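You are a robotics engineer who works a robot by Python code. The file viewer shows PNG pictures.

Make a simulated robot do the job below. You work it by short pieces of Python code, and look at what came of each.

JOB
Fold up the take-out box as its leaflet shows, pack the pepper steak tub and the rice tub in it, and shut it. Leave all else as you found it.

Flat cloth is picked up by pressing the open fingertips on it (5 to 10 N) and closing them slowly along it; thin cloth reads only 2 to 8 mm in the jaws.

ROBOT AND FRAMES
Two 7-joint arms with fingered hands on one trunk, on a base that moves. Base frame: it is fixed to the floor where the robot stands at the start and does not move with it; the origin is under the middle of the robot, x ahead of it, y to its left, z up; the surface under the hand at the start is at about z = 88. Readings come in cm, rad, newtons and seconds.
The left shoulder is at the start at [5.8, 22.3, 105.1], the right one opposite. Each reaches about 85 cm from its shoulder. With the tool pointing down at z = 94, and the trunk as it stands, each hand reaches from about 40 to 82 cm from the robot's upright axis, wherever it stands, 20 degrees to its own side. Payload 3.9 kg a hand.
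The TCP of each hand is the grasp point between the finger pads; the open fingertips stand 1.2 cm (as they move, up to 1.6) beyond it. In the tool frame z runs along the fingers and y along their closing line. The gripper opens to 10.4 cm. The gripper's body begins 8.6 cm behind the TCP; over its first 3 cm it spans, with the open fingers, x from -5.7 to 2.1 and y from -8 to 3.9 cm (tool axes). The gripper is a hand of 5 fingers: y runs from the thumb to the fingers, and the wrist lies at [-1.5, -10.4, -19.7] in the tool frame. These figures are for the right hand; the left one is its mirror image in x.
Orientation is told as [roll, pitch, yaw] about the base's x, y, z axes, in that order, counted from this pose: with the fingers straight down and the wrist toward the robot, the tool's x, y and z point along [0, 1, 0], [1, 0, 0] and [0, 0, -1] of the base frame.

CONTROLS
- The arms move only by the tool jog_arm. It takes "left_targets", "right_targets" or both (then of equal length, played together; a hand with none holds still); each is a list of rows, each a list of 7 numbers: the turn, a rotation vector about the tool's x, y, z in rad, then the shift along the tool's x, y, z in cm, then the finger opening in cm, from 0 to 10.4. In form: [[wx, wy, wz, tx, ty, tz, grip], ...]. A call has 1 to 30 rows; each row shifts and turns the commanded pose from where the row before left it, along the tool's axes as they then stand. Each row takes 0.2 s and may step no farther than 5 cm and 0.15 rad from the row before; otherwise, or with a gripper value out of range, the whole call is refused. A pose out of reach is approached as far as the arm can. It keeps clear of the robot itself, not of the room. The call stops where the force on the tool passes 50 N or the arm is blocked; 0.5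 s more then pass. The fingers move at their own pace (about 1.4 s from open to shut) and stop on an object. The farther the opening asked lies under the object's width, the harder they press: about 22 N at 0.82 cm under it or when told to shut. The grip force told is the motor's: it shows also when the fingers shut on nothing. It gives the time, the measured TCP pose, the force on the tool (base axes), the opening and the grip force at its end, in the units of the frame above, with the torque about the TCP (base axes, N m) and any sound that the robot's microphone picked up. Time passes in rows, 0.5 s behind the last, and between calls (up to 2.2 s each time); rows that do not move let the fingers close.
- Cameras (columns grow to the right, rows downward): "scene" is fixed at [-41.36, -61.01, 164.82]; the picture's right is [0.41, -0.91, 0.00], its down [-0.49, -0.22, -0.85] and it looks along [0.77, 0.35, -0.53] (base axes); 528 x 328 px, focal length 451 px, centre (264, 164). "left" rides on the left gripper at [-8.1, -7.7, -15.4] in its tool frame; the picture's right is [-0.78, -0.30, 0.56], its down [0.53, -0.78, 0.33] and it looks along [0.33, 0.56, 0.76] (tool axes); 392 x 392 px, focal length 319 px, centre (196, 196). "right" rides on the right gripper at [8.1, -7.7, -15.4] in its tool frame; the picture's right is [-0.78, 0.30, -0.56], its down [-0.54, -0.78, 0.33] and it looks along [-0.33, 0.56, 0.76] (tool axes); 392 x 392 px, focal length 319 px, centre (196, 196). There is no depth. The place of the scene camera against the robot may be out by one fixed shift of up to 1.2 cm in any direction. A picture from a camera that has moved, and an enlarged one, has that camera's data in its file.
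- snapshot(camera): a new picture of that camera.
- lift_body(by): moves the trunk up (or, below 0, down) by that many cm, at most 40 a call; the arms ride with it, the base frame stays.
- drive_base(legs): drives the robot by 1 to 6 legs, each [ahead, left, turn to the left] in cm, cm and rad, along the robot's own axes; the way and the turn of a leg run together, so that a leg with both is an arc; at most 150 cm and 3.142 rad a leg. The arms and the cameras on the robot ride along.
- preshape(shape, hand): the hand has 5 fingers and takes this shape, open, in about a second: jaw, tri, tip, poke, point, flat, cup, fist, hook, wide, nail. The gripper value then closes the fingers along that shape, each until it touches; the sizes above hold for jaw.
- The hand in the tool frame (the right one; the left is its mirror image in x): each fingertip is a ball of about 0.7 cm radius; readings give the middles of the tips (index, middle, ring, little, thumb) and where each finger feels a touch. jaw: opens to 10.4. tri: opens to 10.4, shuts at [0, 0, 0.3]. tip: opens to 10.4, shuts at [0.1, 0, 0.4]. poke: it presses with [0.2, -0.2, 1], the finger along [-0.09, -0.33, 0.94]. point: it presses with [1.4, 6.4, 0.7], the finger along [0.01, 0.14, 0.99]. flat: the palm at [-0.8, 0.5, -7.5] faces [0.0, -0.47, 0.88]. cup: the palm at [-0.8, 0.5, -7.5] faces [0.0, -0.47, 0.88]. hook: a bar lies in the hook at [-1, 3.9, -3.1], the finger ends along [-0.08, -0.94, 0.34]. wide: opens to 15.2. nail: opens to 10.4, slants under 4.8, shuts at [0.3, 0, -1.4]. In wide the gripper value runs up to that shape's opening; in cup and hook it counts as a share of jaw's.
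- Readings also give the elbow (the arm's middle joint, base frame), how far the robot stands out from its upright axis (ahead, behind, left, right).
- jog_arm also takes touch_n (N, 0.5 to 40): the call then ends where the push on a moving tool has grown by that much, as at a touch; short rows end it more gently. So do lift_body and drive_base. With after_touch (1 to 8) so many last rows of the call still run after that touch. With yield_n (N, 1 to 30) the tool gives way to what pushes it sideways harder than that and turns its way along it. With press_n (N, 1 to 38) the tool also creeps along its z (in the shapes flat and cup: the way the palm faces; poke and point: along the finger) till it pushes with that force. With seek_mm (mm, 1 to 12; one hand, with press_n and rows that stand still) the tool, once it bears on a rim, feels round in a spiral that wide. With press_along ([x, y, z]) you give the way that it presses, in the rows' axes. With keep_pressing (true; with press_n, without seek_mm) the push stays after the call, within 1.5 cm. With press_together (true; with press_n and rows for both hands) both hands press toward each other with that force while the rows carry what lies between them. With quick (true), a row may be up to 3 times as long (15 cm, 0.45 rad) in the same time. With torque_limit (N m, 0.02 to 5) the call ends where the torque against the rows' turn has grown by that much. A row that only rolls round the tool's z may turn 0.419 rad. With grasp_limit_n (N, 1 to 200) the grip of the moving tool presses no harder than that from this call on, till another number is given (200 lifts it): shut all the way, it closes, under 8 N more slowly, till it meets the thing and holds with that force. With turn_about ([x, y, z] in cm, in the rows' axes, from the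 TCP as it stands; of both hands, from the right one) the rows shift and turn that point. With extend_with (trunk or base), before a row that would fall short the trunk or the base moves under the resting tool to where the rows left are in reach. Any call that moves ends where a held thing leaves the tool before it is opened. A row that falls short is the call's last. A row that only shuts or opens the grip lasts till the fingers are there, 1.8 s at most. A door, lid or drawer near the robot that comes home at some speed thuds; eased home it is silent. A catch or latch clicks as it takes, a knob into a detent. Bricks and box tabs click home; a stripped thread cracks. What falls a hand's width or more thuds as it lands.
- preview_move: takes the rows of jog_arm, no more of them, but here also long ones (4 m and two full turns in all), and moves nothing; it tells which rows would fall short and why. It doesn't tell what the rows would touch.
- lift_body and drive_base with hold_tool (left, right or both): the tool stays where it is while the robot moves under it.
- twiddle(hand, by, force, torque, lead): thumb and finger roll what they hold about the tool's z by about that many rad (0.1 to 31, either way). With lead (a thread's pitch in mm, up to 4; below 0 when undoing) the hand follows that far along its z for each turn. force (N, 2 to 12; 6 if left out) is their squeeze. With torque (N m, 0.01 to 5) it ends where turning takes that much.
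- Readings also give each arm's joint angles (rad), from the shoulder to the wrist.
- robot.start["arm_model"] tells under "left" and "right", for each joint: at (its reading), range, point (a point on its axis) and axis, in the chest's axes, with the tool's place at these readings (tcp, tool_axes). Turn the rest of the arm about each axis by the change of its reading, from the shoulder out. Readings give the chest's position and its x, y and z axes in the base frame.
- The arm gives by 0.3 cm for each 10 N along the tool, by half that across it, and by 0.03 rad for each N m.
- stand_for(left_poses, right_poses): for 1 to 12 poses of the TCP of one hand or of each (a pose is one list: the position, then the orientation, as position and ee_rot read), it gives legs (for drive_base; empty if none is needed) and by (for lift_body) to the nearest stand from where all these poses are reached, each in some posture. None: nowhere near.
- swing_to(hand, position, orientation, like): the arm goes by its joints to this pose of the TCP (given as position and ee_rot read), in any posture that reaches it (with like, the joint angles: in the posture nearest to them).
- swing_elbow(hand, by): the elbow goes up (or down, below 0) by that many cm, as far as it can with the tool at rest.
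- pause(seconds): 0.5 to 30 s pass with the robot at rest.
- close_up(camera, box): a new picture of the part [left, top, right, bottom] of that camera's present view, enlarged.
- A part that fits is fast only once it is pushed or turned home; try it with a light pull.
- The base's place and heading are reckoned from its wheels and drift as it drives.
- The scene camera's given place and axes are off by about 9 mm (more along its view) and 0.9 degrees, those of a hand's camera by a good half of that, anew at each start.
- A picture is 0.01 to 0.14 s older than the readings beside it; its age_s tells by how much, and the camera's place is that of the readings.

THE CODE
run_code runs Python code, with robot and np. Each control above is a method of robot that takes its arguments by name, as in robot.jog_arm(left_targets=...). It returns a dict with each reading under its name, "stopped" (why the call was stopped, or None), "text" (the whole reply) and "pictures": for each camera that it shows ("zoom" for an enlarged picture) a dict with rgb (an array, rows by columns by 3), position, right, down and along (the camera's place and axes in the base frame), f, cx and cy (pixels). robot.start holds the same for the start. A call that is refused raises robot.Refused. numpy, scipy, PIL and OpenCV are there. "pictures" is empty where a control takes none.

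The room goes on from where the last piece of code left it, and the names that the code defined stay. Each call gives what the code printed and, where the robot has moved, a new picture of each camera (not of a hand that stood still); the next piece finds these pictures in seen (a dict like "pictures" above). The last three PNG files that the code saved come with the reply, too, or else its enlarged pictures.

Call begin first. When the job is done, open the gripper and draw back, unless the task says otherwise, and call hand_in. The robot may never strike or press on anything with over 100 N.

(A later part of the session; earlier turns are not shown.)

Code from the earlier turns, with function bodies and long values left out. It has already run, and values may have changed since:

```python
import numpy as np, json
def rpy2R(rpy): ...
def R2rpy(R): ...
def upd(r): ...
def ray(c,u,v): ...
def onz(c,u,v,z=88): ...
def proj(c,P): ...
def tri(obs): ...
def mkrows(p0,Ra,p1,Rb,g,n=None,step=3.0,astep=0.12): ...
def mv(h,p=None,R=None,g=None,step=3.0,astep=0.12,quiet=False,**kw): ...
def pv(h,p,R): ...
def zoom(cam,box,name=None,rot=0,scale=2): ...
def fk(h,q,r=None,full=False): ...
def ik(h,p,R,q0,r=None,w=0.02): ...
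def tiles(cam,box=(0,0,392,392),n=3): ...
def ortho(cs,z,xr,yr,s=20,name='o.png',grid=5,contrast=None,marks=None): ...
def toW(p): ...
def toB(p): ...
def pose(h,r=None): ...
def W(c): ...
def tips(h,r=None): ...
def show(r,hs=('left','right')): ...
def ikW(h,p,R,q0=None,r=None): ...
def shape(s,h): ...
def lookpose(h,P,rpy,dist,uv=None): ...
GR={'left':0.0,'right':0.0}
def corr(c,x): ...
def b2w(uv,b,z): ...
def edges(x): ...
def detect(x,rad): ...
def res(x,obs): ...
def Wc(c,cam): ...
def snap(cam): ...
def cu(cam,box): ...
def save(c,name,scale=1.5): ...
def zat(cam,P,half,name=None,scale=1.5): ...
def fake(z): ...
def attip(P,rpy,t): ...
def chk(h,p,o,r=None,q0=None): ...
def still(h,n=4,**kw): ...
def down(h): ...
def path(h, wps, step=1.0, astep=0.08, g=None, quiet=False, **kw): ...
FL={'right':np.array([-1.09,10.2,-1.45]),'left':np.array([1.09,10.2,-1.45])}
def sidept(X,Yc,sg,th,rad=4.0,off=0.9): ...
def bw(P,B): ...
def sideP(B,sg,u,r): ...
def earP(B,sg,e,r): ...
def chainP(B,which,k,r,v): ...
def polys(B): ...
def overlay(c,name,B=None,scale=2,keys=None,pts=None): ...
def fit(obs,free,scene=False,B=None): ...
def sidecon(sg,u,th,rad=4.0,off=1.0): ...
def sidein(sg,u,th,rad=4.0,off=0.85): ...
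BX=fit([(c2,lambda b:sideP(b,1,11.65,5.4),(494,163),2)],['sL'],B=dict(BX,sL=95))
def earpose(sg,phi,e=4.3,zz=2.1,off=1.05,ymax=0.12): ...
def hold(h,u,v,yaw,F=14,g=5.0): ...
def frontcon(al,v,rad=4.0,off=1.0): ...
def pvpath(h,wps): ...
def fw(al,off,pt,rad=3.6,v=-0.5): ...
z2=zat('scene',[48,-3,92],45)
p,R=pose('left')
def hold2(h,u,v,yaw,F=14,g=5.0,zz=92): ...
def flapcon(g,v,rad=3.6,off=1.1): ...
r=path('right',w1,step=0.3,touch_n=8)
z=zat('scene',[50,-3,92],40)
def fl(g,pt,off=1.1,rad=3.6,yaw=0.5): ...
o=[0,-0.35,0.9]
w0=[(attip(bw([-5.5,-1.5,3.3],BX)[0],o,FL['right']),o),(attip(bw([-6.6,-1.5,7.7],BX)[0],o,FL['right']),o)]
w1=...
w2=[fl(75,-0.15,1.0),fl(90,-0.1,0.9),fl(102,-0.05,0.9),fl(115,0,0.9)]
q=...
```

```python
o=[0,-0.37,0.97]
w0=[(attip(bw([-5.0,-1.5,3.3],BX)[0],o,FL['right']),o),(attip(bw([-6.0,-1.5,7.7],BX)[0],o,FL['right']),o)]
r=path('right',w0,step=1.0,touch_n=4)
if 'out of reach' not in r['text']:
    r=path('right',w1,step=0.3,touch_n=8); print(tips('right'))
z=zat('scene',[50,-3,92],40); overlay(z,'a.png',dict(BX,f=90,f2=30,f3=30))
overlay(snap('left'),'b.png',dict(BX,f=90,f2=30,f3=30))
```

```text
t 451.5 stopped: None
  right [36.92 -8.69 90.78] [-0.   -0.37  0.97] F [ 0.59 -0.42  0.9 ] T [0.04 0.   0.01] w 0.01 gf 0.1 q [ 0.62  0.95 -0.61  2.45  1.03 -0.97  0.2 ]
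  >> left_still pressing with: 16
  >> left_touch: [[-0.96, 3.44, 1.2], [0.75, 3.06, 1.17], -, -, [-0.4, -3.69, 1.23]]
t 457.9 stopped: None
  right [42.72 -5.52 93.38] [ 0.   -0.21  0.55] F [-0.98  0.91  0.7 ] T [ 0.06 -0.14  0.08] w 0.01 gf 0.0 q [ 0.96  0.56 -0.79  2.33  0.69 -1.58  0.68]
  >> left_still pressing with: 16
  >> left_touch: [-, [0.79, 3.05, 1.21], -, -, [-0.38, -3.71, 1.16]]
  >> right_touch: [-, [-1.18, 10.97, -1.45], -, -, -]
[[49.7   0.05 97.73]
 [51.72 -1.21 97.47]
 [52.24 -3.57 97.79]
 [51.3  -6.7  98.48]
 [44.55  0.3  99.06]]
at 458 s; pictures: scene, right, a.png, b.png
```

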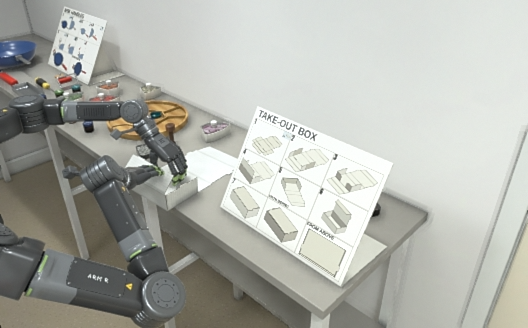

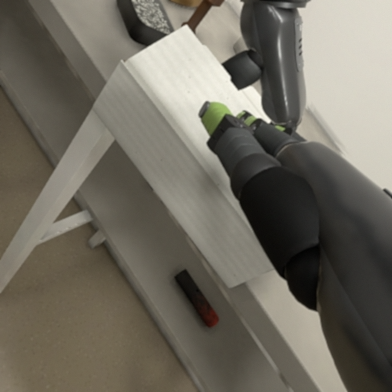

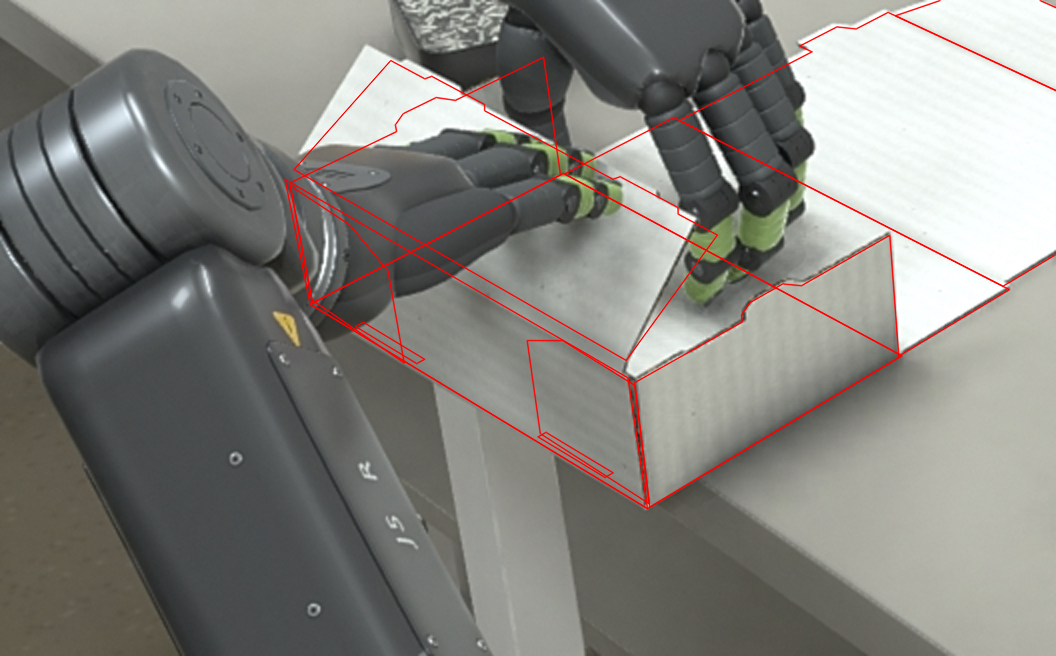

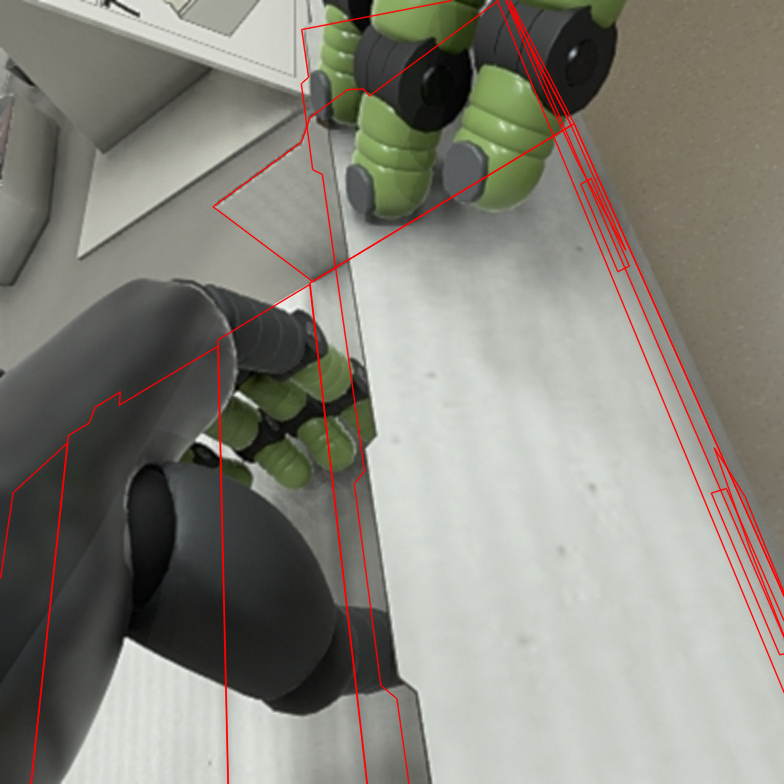

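```python
w2=[fl(75,-0.15,0.7),fl(90,-0.1,0.6),fl(102,-0.05,0.55),fl(117,0,0.55)]
r=path('right',w2,step=0.25,touch_n=8); print(tips('right'))
r=upd(robot.pause(seconds=5)); show(r,('right',))
z=zat('scene',[50,-3,92],40); overlay(z,'a.png',dict(BX,f=90,f2=58,f3=57))
overlay(snap('left'),'b.png',dict(BX,f=90,f2=58,f3=57));overlay(snap('right'),'c.png',dict(BX,f=90,f2=58,f3=57))
```

```text
t 461.2 stopped: None
  right [43.38 -4.97 91.19] [0.   0.01 0.49] F [ 0.14 -1.23  0.8 ] T [ 0.02 -0.15  0.02] w 9.6 gf 0.1 q [ 1.03  0.46 -0.84  2.18  0.77 -1.74  0.71]
  >> left_still pressing with: 16
  >> left_touch: [[-1.0, 3.41, 1.14], [0.82, 3.05, 1.27], -, -, [-0.44, -3.69, 1.11]]
  >> right_touch: [-, [-1.07, 10.4, -1.35], -, -, -]
[[51.42  0.69 93.72]
 [53.13 -0.85 92.98]
 [53.64 -3.24 93.54]
 [52.69 -6.17 94.78]
 [46.45  1.25 95.86]]
t 466.2 stopped: None
  right [43.4  -4.96 91.19] [0.   0.01 0.5 ] F [ 0.62 -0.51  1.2 ] T [ 0.04 -0.06  0.05] w 0.01 gf 0.0 q [ 1.03  0.46 -0.84  2.17  0.77 -1.74  0.7 ]
  >> left_mean force: [-0.53, -0.66, 16.01]
  >> left_still pressing with: 16
  >> left_touch: [[-0.96, 3.37, 1.19], [0.83, 3.14, 1.16], -, -, [-0.53, -3.66, 1.18]]
  >> right_mean force: [0.38, 0.05, 1.3]
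  >> right_touch: [[1.19, 9.49, -1.91], [-1.01, 10.52, -1.34], -, -, -]
at 466 s; pictures: scene, right, a.png, b.png, c.png
```

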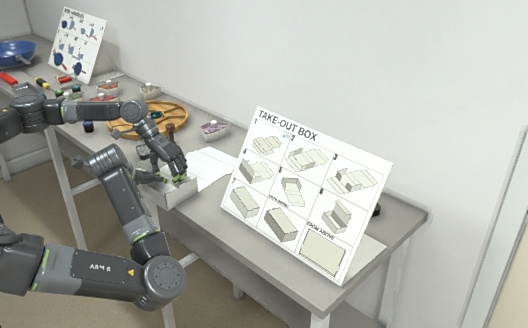

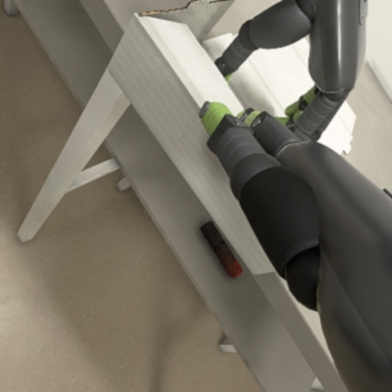

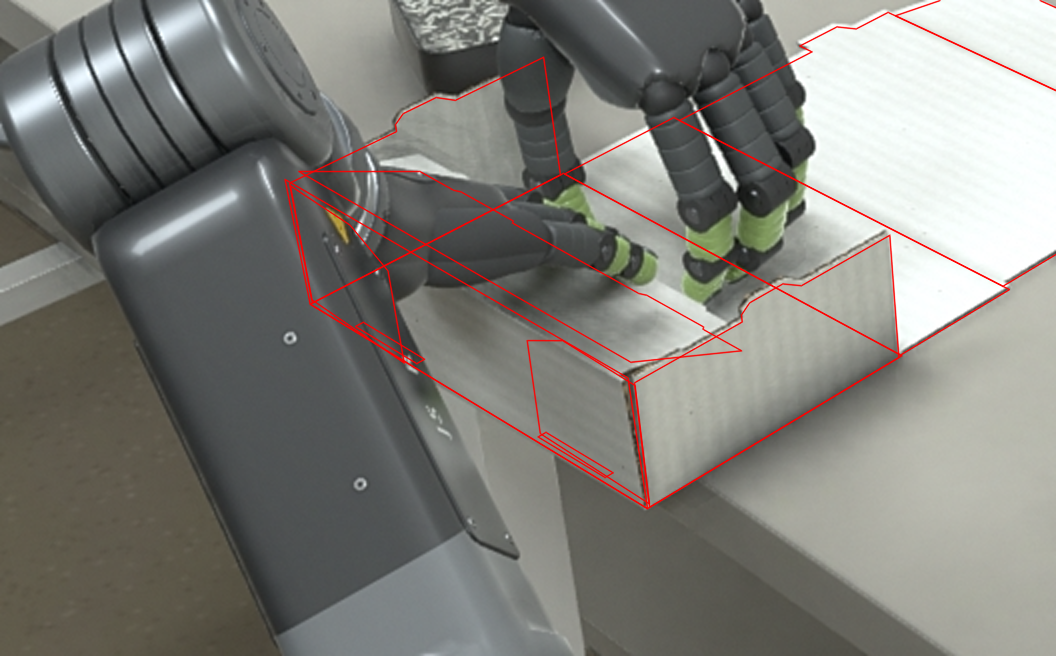

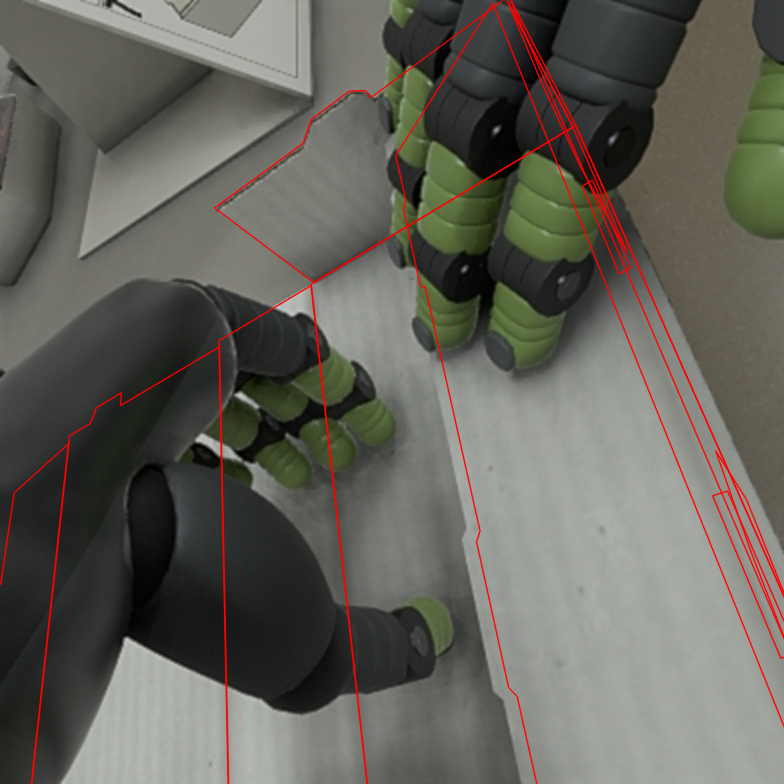

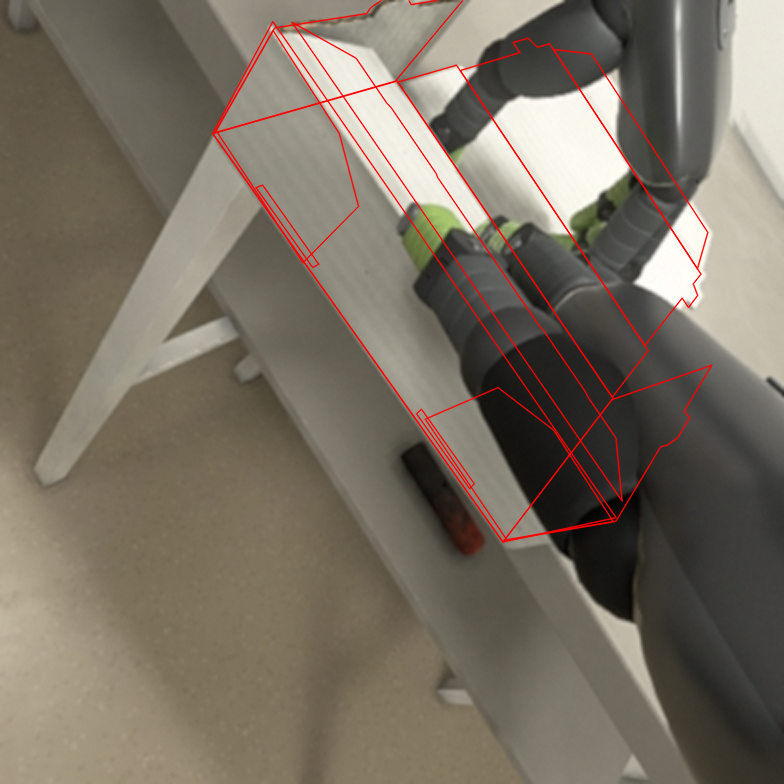

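```python
r=path('right',[fl(90,-0.1,0.9),fl(65,-0.15,1.2),fl(40,-0.2,1.5,yaw=0.6)],step=0.6,quiet=True)
p,R=pose('right'); r=mv('right',p+[-1,-5,6],[0,-0.2,0.7])
z=zat('scene',[50,-3,92],40); save(z,'a.png',2); cl=snap('left'); save(cl,'b.png',2)
```

```text
t 469.7 stopped: None
  right [ 40.55 -11.04 100.38] [ 0.01 -0.2   0.71] F [-0.41 -0.05 -0.5 ] T [ 0.01  0.   -0.04] w 9.61 gf 0.2 q [ 1.04  0.73 -0.53  2.37  1.14 -1.59  0.51]
  >> left_still pressing with: 16
  >> left_touch: [[-0.98, 3.36, 1.21], [0.79, 3.15, 1.18], -, -, [-0.38, -3.74, 1.17]]
at 470 s; pictures: scene, right, a.png, b.png
```

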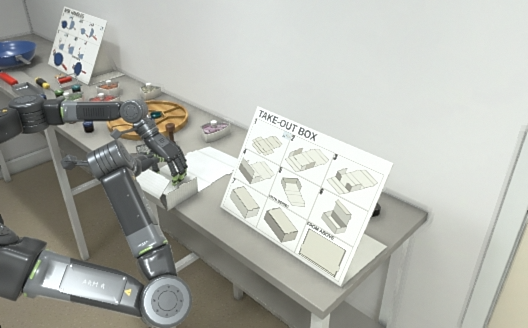

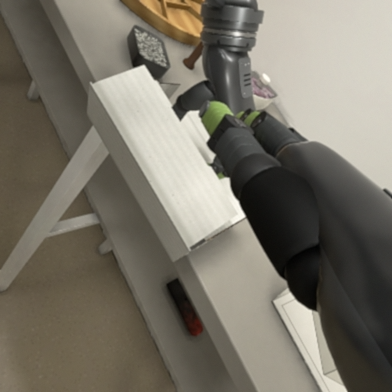

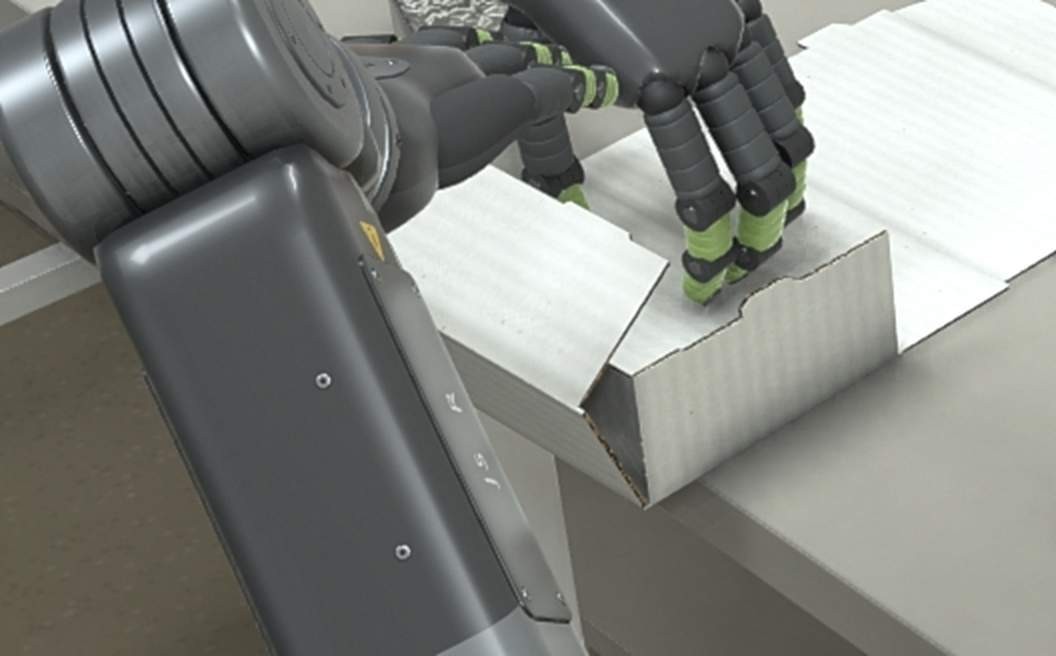

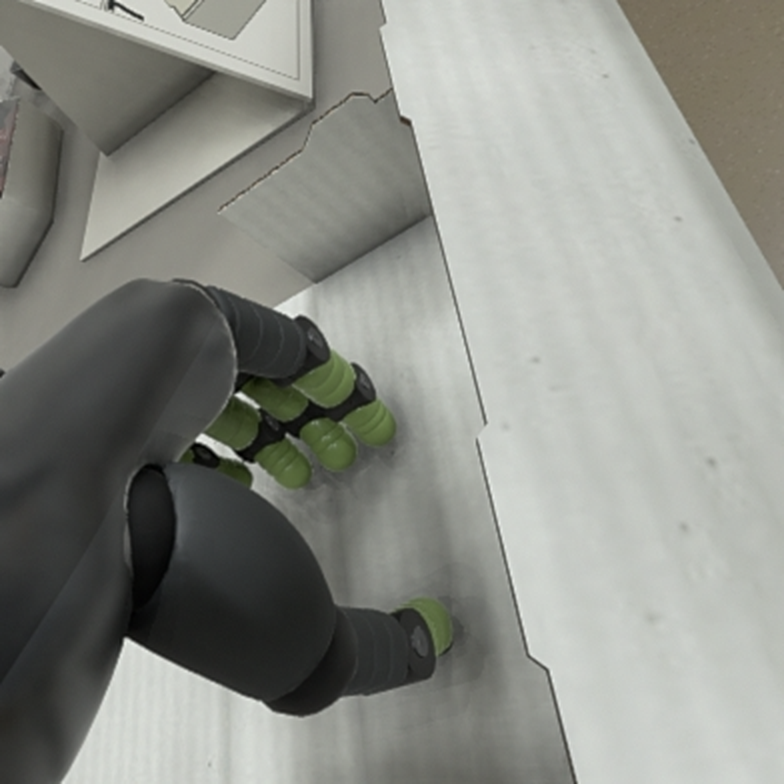

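```python
p,R=pose('left'); r=mv('left',p+[0,0,2.5],quiet=True)
P=bw([16.5,2.5,1.3],BX)[0]; chk('left',P,[0,0,-1.2])
hold2('left',16.5,2.5,-1.2,F=12)
p,R=pose('right'); r=mv('right',p+[0,0,5],quiet=True)
shape('jaw','right')
def jawFT(F,T,v=-1.0,g=None):
    F=np.array(F,float);T=np.array(T,float);d=F-T;th=np.arctan2(d[1],d[0])
    if g is None: g=np.linalg.norm(d)-1.4
    o=[0,-th,BX['a']]
    return attip(bw([F[0],v,F[1]],BX)[0],o,[0,g/2+0.7,0.35]),o,float(g)
w=jawFT((1.0,13),(-6,9.8),g=6.3)
r=mv('right',w[0]+[0,0,1],w[1],g=w[2]);r=mv('right',w[0],w[1]); print(tips('right'))
z=zat('scene',[50,-3,92],40); overlay(z,'a.png',dict(BX,f=68,f2=40,f3=40))
overlay(snap('right'),'b.png',dict(BX,f=68,f2=40,f3=40))
```

```text
left [65.11  3.55 89.4 ] [ 1.61  0.26 -1.48  0.84  1.89 -1.07 -0.72] 0.0 elb [ 36.34  28.73 108.9 ] wr [ 62.72  13.82 109.13]
t 476.9 stopped: None
  left [65.06  3.57 89.49] [-0.  -0.  -1.2] F [ 0.15  0.16 12.6 ] T [-0.14  0.06 -0.08] w 4.97 gf 0.1 q [ 1.6   0.27 -1.47  0.84  1.88 -1.07 -0.72]
  >> left_mean force: [0.21, 0.17, 10.23]
  >> left_still pressing with: 12
  >> left_touch: [[-0.92, 3.44, 1.2], -, -, -, [-0.38, -3.68, 1.2]]
  >> right_mean force: [0.15, -0.11, -0.01]
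[[65.63  0.5  89.09]
 [67.26  0.97 89.14]
 [68.82  1.48 89.52]
 [70.3   1.82 90.68]
 [63.85  6.68 89.15]]
jaw right 9.73 [[0.6, 5.97, 0.2], [-1.12, 6.26, 0.42], [-2.8, 6.53, -0.2], [-4.36, 5.93, -2.07], [0.92, -5.23, 0.4]]
t 480.7 stopped: None
  right [ 46.29  -1.07 100.63] [-0.   -0.43  0.06] F [-0.92  0.19 -1.  ] T [-0.    0.03 -0.01] w 6.43 gf 0.1 q [ 1.26  0.27 -1.07  2.24  0.25 -1.98  1.16]
  >> left_still pressing with: 12
  >> left_touch: [[-1.03, 3.38, 1.19], [0.85, 3.19, 1.1], -, -, [-0.45, -3.74, 1.26]]
t 482.1 stopped: None
  right [46.29 -1.33 99.83] [ 0.   -0.42  0.06] F [0.  0.  0.9] T [-0.02  0.02 -0.01] w 6.43 gf 0.1 q [ 1.24  0.28 -1.08  2.25  0.25 -1.97  1.16]
  >> left_still pressing with: 12
  >> left_touch: [[-1.04, 3.4, 1.23], [0.89, 2.96, 1.21], -, -, [-0.37, -3.67, 1.21]]
[[ 49.96  -0.52 101.02]
 [ 50.06  -2.22 101.13]
 [ 50.04  -3.77 101.41]
 [ 49.71  -5.46 102.58]
 [ 42.89  -1.58  97.99]]
at 482 s; pictures: scene, right, left, a.png, b.png
```

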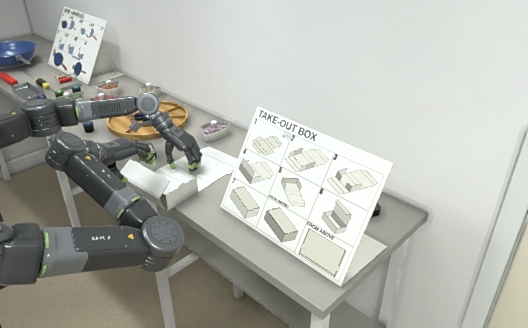

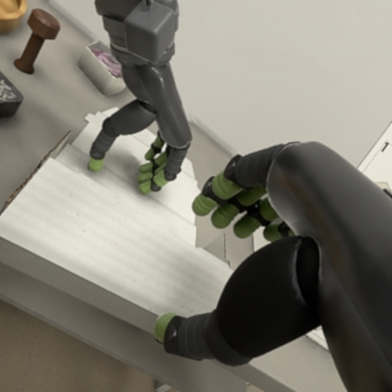

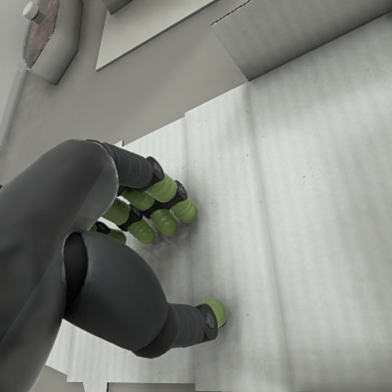

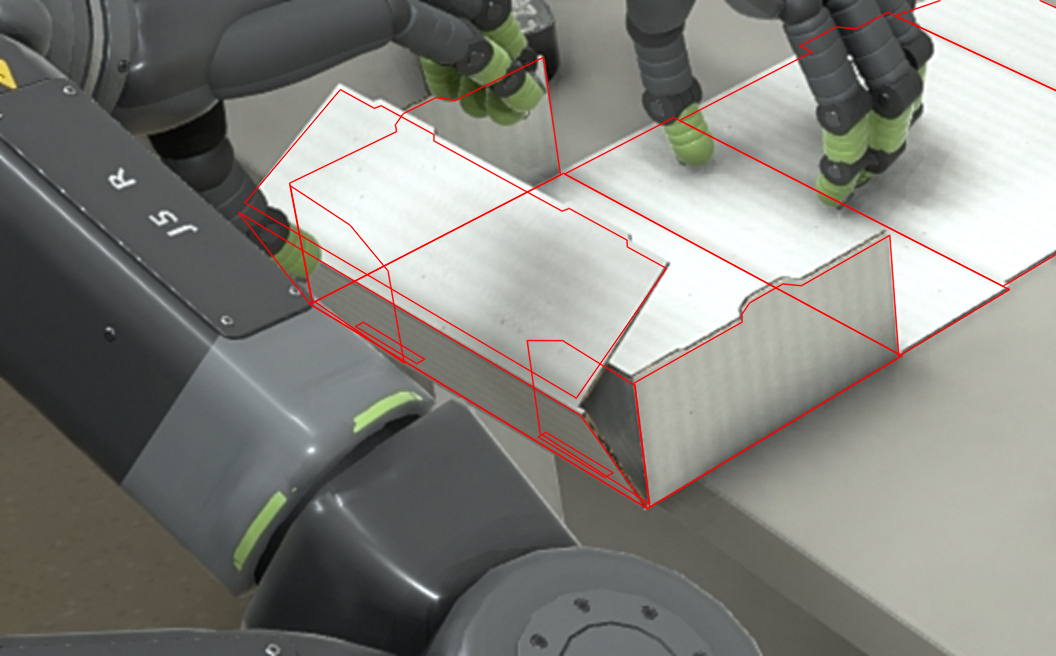

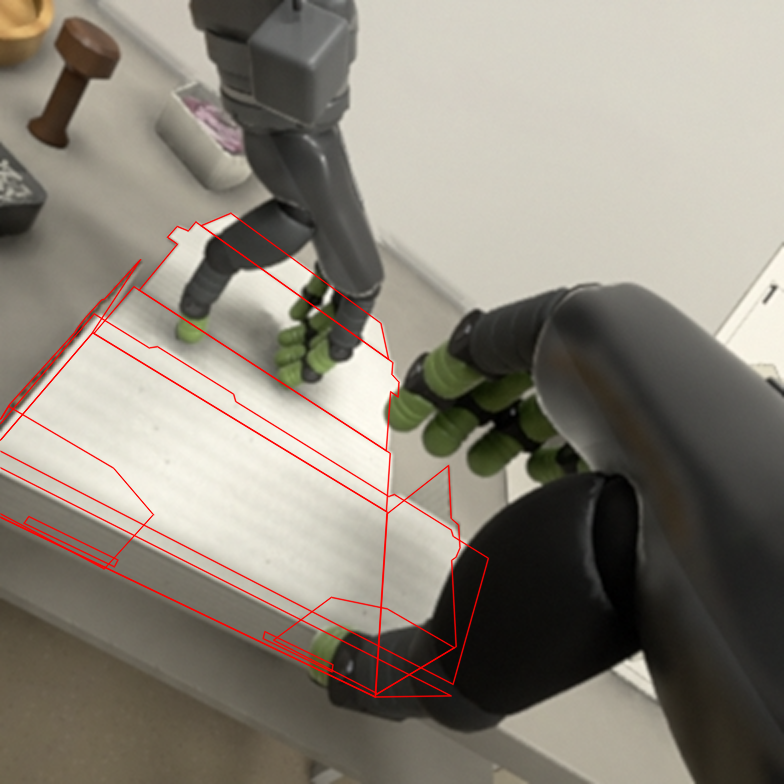

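```python
def jawpath(keys,n=3,gq=0.4):
    out=[];g=GR['right']
    for (F0,T0),(F1,T1) in zip(keys[:-1],keys[1:]):
        for s in np.linspace(0,1,n+1)[1:]:
            F=np.array(F0)*(1-s)+np.array(F1)*s;T=np.array(T0)*(1-s)+np.array(T1)*s
            gg=np.linalg.norm(F-T)-1.4
            if abs(gg-g)>=0.35: g=round(gg,2)
            out.append(jawFT(F,T,g=g))
    return out
K1=[((1.0,13),(-6,9.8)),((1.0,8.6),(-6,5.4)),((2.6,7.6),(-4.4,4.4)),((3.6,6.9),(-2.8,4.0)),((4.0,6.0),(-1.1,3.8)),((3.9,4.5),(-1.0,2.9))]
W1=jawpath(K1); pvpath('right',W1)
r=path('right',W1[:3],step=0.7,touch_n=8,grasp_limit_n=12)
r=path('right',W1[3:],step=0.25,touch_n=8); print(tips('right'))
z=zat('scene',[50,-3,92],40); overlay(z,'a.png',dict(BX,f=90,f2=70,f3=50))
overlay(snap('right'),'b.png',dict(BX,f=90,f2=70,f3=50))
```

```text
every row is in reach
t 484.5 stopped: None
  right [46.1  -1.19 95.53] [-0.   -0.43  0.06] F [ 0.47 -0.68 -0.5 ] T [-0.03  0.02 -0.02] w 6.43 gf 0.0 q [ 1.17  0.32 -1.18  2.25  0.14 -1.89  1.22]
  >> left_still pressing with: 12
  >> left_touch: [[-1.03, 3.27, 1.17], [0.66, 3.08, 1.21], -, -, [-0.4, -3.68, 1.17]]
t 491.0 stopped: None
  right [50.22 -0.76 92.1 ] [ 0.   -0.32  0.06] F [ 0.34 -0.62  1.7 ] T [-0.01 -0.06  0.02] w 3.86 gf 0.0 q [ 1.15  0.33 -1.15  2.07  0.24 -1.74  1.17]
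  >> left_still pressing with: 12
  >> left_touch: [[-0.88, 3.35, 1.27], [0.92, 2.99, 1.18], -, -, [-0.45, -3.75, 1.25]]
  >> right_touch: [-, [-1.46, 2.41, 1.23], -, -, -]
[[52.79  0.03 92.53]
 [52.93 -1.66 92.46]
 [52.82 -3.34 92.92]
 [52.78 -4.96 94.09]
 [47.71 -0.9  90.96]]
at 491 s; pictures: scene, right, a.png, b.png
```

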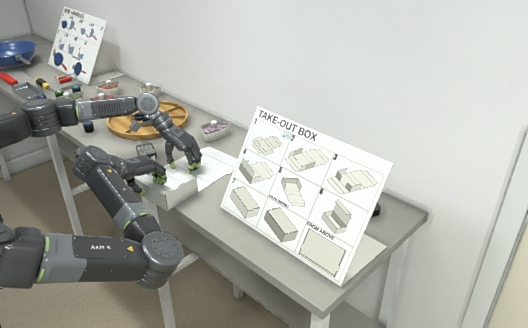

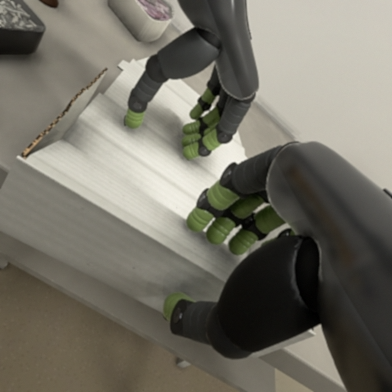

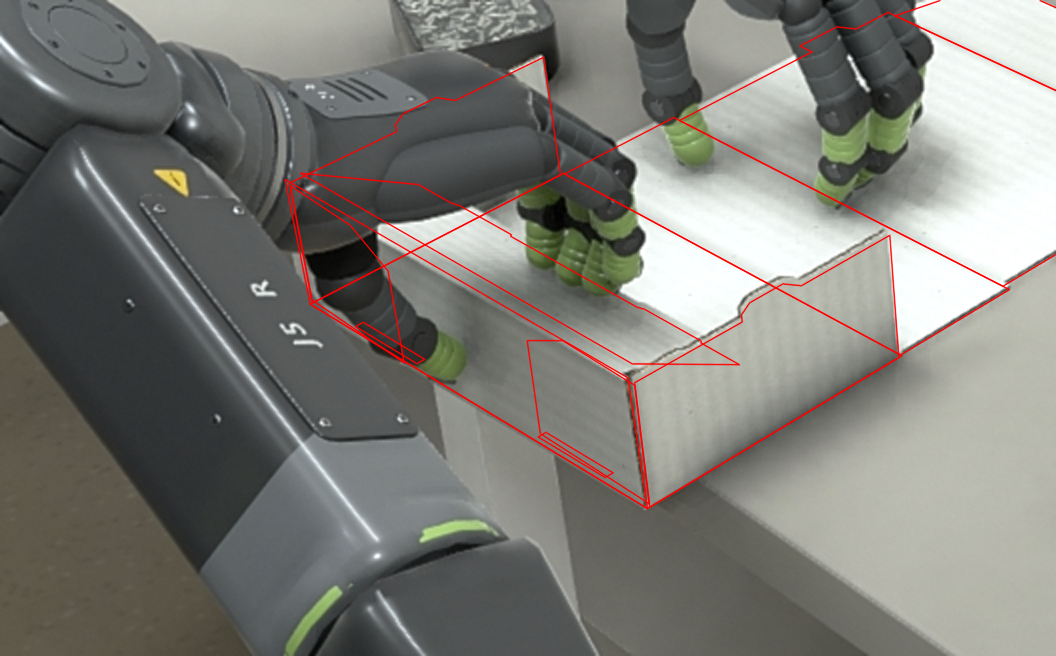

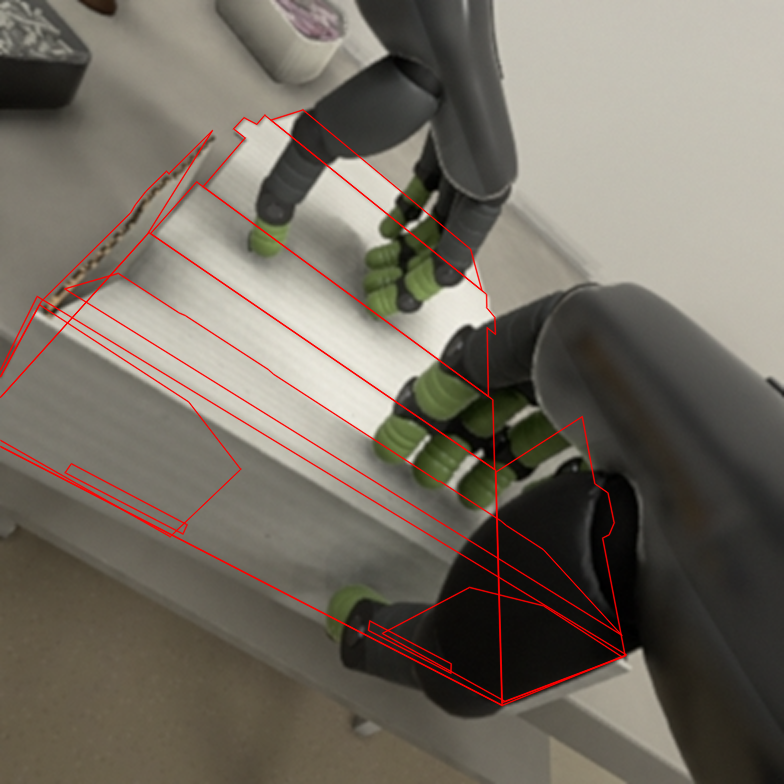

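```python
K2=[((3.9,4.5),(-1.0,2.9)),((3.25,3.3),(-0.95,2.5)),((2.4,2.5),(-0.95,2.2))]
W2=jawpath(K2,n=2); print([w[2] for w in W2])
r=path('right',W2,step=0.15,touch_n=10); print(tips('right'))
z=zat('scene',[50,-3,92],40); save(z,'a.png',2)
save(snap('right'),'b.png',2); save(snap('left'),'c.png',2)
```

```text
[3.31, 2.88, 2.41, 1.96]
t 493.9 stopped: None
  right [49.39 -1.04 90.99] [-0.   -0.08  0.06] F [-5.62 -1.26  3.2 ] T [-0.01  0.04 -0.02] w 2.19 gf 9.8 q [ 1.16  0.28 -1.05  1.96  0.47 -1.81  1.1 ]
  >> left_still pressing with: 12
  >> left_touch: [[-1.02, 3.4, 1.17], [0.82, 3.11, 1.19], -, -, [-0.39, -3.65, 1.14]]
  >> right_touch: [[0.59, 0.96, 0.47], -, -, -, [0.0, -0.57, 0.19]]
[[50.87 -0.3  90.79]
 [50.97 -2.   90.94]
 [51.11 -3.61 91.17]
 [51.23 -5.22 92.33]
 [48.27 -1.17 90.75]]
at 494 s; pictures: scene, right, a.png, b.png, c.png
```

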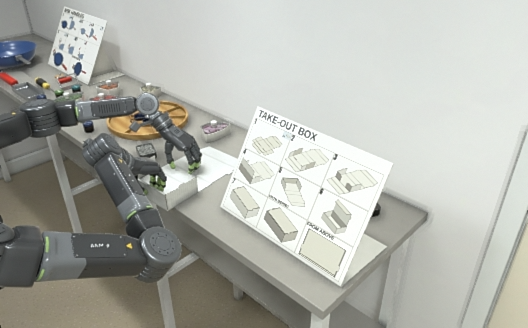

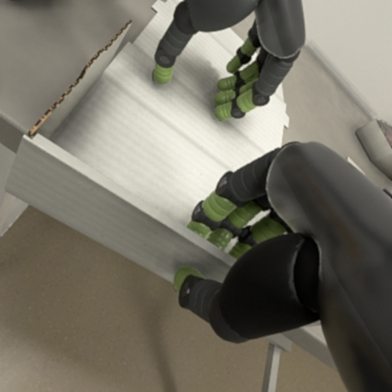

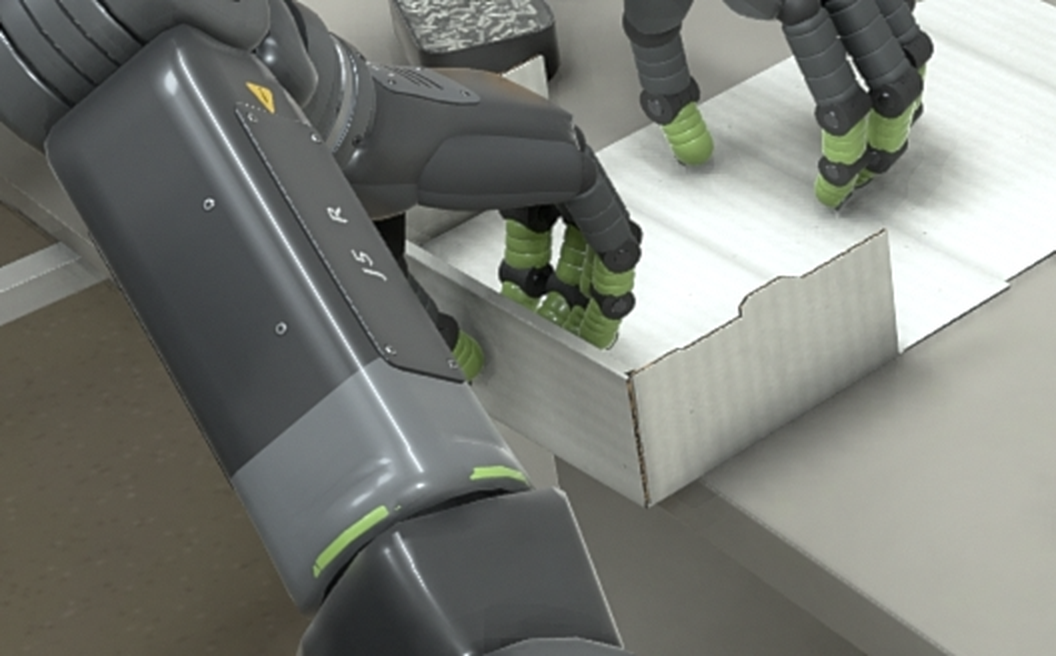

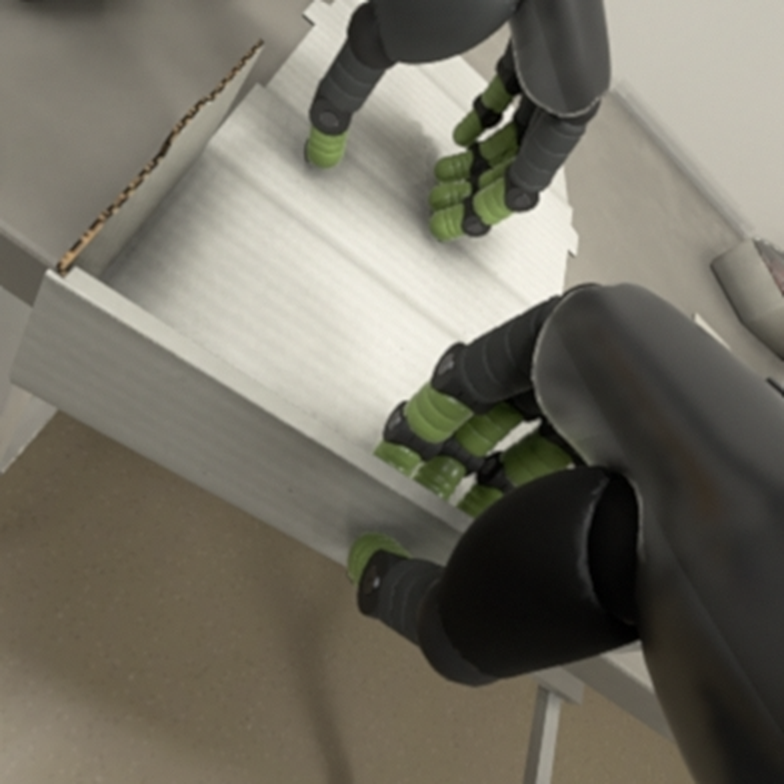

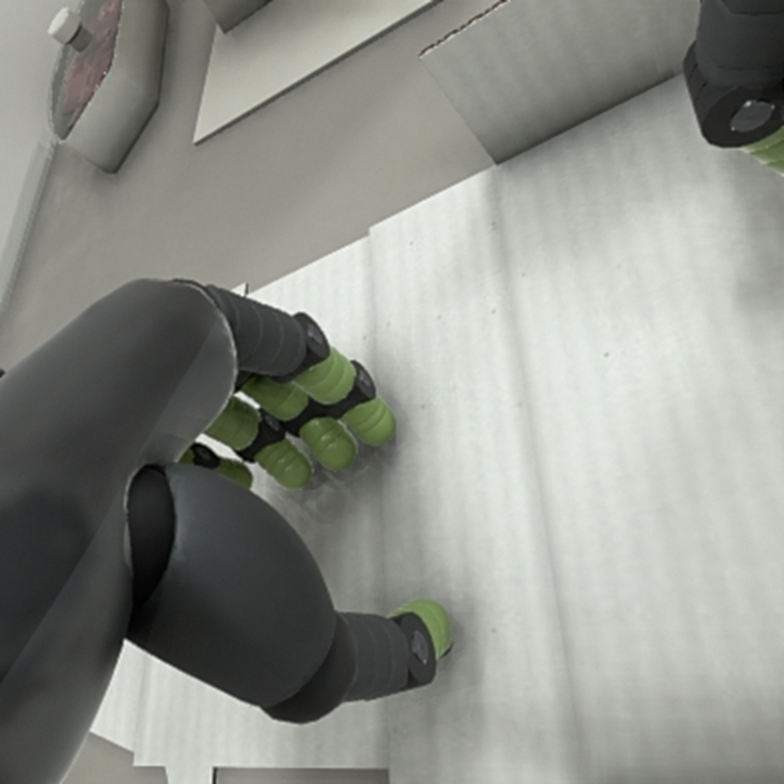

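```python
ub=np.array([np.cos(BX['a']),np.sin(BX['a']),0])
p,R=pose('right')
r=path('right',[(p-0.4*ub+[0,0,-0.15],[0,-0.04,BX['a']],1.45)],step=0.15,astep=0.015,grasp_limit_n=16); print(r['right_fingertips'])
p,R=pose('right')
r=path('right',[(p-0.2*ub,R,1.0)],step=0.1); print(r['right_fingertips'])
save(snap('right'),'b.png',2)
```

```text
t 495.1 stopped: None
  right [49.34 -1.05 91.  ] [-0.   -0.05  0.07] F [2.11 0.37 5.1 ] T [-0.03 -0.06  0.06] w 1.77 gf 9.1 q [ 1.16  0.28 -1.03  1.94  0.5  -1.83  1.09]
  >> left_still pressing with: 12
  >> left_touch: [[-1.01, 3.4, 1.17], [0.71, 3.07, 1.16], -, -, [-0.38, -3.73, 1.2]]
  >> right_touch: [[0.63, 1.04, 0.53], [-1.16, 0.95, 0.42], [-2.79, 1.02, 0.2], -, [-0.01, -0.53, 0.13]]
[[0.64, 1.5, 0.32], [-1.12, 1.63, 0.3], [-2.78, 1.53, -0.04], [-4.35, 1.5, -1.24], [-0.02, -1.12, 0.15]]
t 496.0 stopped: None
  right [49.17 -1.01 91.  ] [-0.   -0.05  0.07] F [5.63 0.09 4.6 ] T [-0.03 -0.09  0.06] w 1.67 gf 16.4 q [ 1.16  0.28 -1.03  1.95  0.5  -1.83  1.09]
  >> left_still pressing with: 12
  >> left_touch: [[-0.94, 3.4, 1.28], [0.79, 3.01, 1.2], -, -, [-0.52, -3.68, 1.19]]
  >> right_touch: [[0.63, 0.99, 0.46], [-1.08, 1.01, 0.39], [-2.74, 1.01, 0.07], -, [-0.04, -0.53, 0.23]]
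[[0.64, 1.5, 0.32], [-1.09, 1.48, 0.28], [-2.7, 1.51, -0.06], [-4.34, 1.39, -1.24], [0.02, -0.99, 0.09]]
at 496 s; pictures: scene, right, b.png
```

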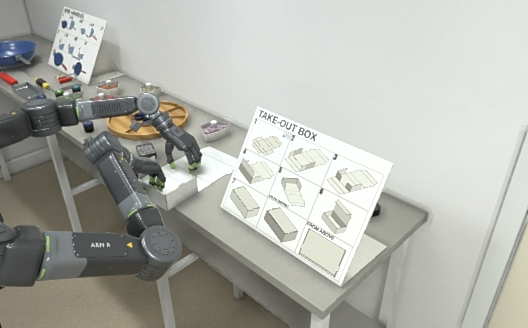

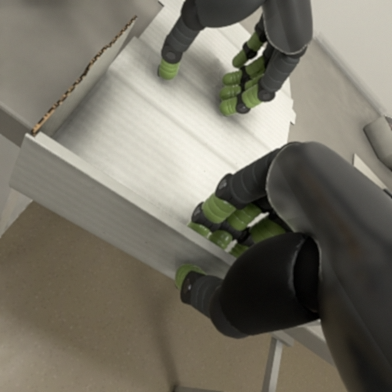

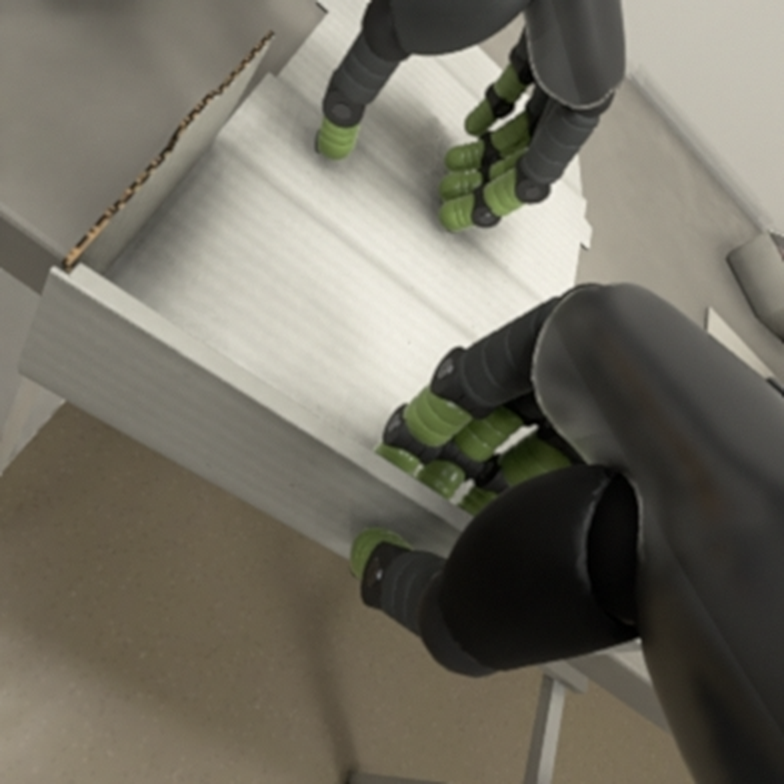

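```python
p,R=pose('right')
r=path('right',[(p+0.1*ub+[0,0,0.15],R,1.0)],step=0.1)
z=zat('right',bw([0.5,9.5,5],BX)[0],33,'a.png',2)
z=zat('scene',bw([1,-9.5,4.5],BX)[0],14,'b.png',1.7)
```

```text
t 497.0 stopped: None
  right [49.13 -1.03 91.01] [-0.   -0.04  0.07] F [4.01 2.69 3.4 ] T [-0.01 -0.09  0.07] w 1.64 gf 15.9 q [ 1.16  0.28 -1.03  1.95  0.5  -1.83  1.09]
  >> left_still pressing with: 12
  >> left_touch: [-, [0.9, 3.14, 1.22], -, -, [-0.35, -3.69, 1.19]]
  >> right_touch: [[0.65, 1.01, 0.52], [-1.12, 0.98, 0.44], [-2.77, 0.88, 0.15], -, [0.0, -0.49, 0.19]]
at 497 s; pictures: scene, a.png, b.png
```

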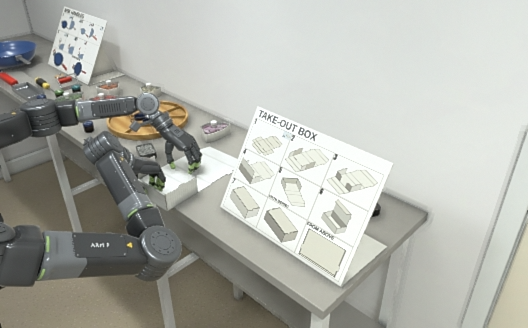

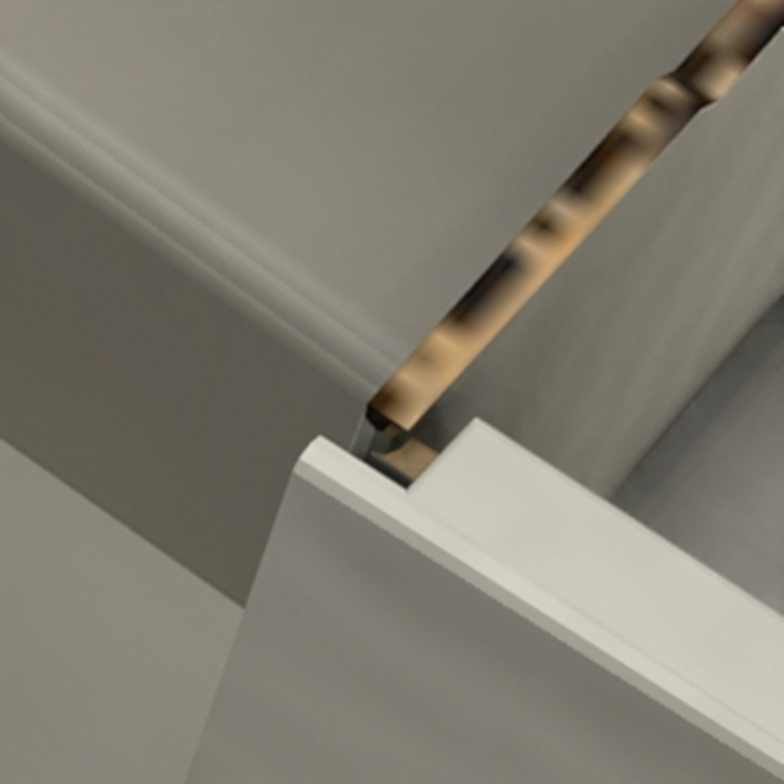

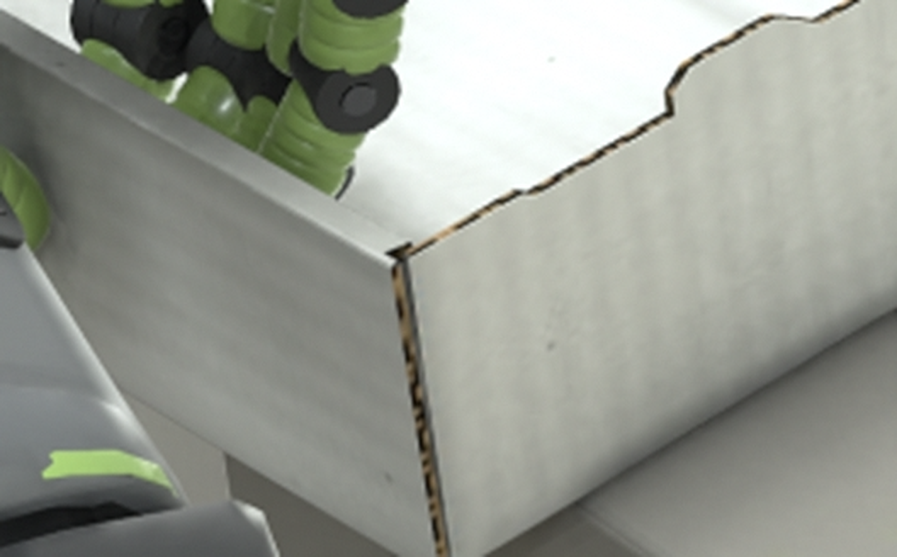

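```python
p,R=pose('right')
r=path('right',[(p+0.3*ub,R,2.6)],step=0.15); r=still('right',3); show(r,('right',))
p,R=pose('right')
r=path('right',[(p+[0,0,-1.25],[0,0,BX['a']])],step=0.2,astep=0.02,touch_n=6); print(tips('right'))
p,R=pose('right')
r=path('right',[(p-0.25*ub,R,1.7)],step=0.1,grasp_limit_n=24)
p,R=pose('right')
r=path('right',[(p-0.2*ub,R,0.0)],step=0.05); print(tips('right'))
r=still('right',5); show(r,('right',))
save(snap('right'),'b.png',2)
```

```text
t 497.9 stopped: None
  right [49.28 -1.17 90.86] [-0.   -0.04  0.07] F [-0.12 -1.11  0.3 ] T [0.01 0.   0.  ] w 2.44 gf 0.1 q [ 1.16  0.28 -1.03  1.94  0.51 -1.83  1.09]
  >> left_still pressing with: 12
  >> left_touch: [-, [0.79, 3.08, 1.16], -, -, [-0.35, -3.72, 1.15]]
  >> right_touch: [[0.63, 1.41, 0.66], -, -, -, -]
t 499.1 stopped: None
  right [49.29 -1.15 90.86] [-0.   -0.04  0.07] F [ 1.19  0.24 -0.5 ] T [ 0.   -0.06 -0.02] w 2.63 gf 0.0 q [ 1.16  0.28 -1.03  1.94  0.5  -1.83  1.09]
  >> left_mean force: [-0.96, -0.29, 11.74]
  >> left_still pressing with: 12
  >> left_touch: [[-1.04, 3.41, 1.23], [0.87, 3.1, 1.2], -, -, [-0.4, -3.71, 1.09]]
  >> right_mean force: [0.82, -0.26, 0.85]
  >> right_touch: [[0.51, 1.45, 0.64], [-1.13, 1.35, 0.63], -, -, -]
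t 501.1 stopped: None
  right [49.27 -1.11 89.57] [-0.   -0.01  0.07] F [2.76 0.61 1.6 ] T [ 0.02 -0.02  0.  ] w 2.49 gf 0.0 q [ 1.14  0.27 -1.03  1.91  0.51 -1.82  1.08]
  >> left_still pressing with: 12
  >> left_touch: [-, [0.89, 3.15, 1.13], -, -, [-0.4, -3.72, 1.19]]
  >> right_touch: [[0.5, 1.4, 0.51], [-1.06, 1.47, 0.47], -, -, -]
[[51.25 -0.5  89.23]
 [51.34 -2.11 89.32]
 [51.37 -3.72 89.45]
 [51.44 -5.22 90.77]
 [47.83 -1.18 89.33]]
t 502.6 stopped: None
  right [49.29 -1.03 89.56] [ 0.   -0.01  0.06] F [4.96 0.16 0.  ] T [ 0.04 -0.04  0.02] w 1.96 gf 7.2 q [ 1.14  0.27 -1.03  1.92  0.52 -1.82  1.09]
  >> left_still pressing with: 12
  >> left_touch: [-, [0.85, 3.12, 1.18], -, -, [-0.41, -3.73, 1.15]]
  >> right_touch: [[0.66, 1.33, 0.51], [-1.08, 1.27, 0.58], [-2.83, 1.2, 0.21], -, [0.11, -0.45, 0.09]]
t 504.0 stopped: None
  right [48.91 -1.08 89.59] [ 0.   -0.    0.06] F [-2.32 -1.51  0.2 ] T [ 0.01 -0.01  0.04] w 1.07 gf 21.7 q [ 1.14  0.27 -1.03  1.92  0.52 -1.83  1.09]
  >> left_still pressing with: 12
  >> left_touch: [[-0.98, 3.32, 1.24], [0.87, 3.18, 1.16], -, -, [-0.28, -3.6, 1.19]]
  >> right_touch: [[0.55, 0.59, 0.28], [-1.01, 0.58, 0.28], [-2.68, 0.68, -0.07], [-4.33, 0.66, -1.18], [-0.02, 0.03, 0.01]]
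[[49.94 -0.4  89.29]
 [50.17 -2.05 89.39]
 [50.31 -3.71 89.73]
 [50.33 -5.36 90.79]
 [48.37 -1.1  89.62]]
t 505.1 stopped: None
  right [48.94 -1.05 89.59] [ 0.   -0.    0.06] F [-3.04  0.14  0.4 ] T [ 0.02 -0.    0.08] w 0.97 gf 21.7 q [ 1.14  0.27 -1.03  1.92  0.52 -1.83  1.09]
  >> left_mean force: [0.14, 0.15, 11.72]
  >> left_still pressing with: 12
  >> left_touch: [-, [0.94, 3.13, 1.21], -, -, [-0.44, -3.69, 1.17]]
  >> right_mean force: [-2.56, 0.22, 0.21]
  >> right_touch: [[0.55, 0.59, 0.27], [-1.05, 0.64, 0.32], [-2.67, 0.63, -0.07], [-4.24, 0.56, -1.22], [0.04, 0.06, 0.1]]
at 505 s; pictures: scene, right, b.png
```

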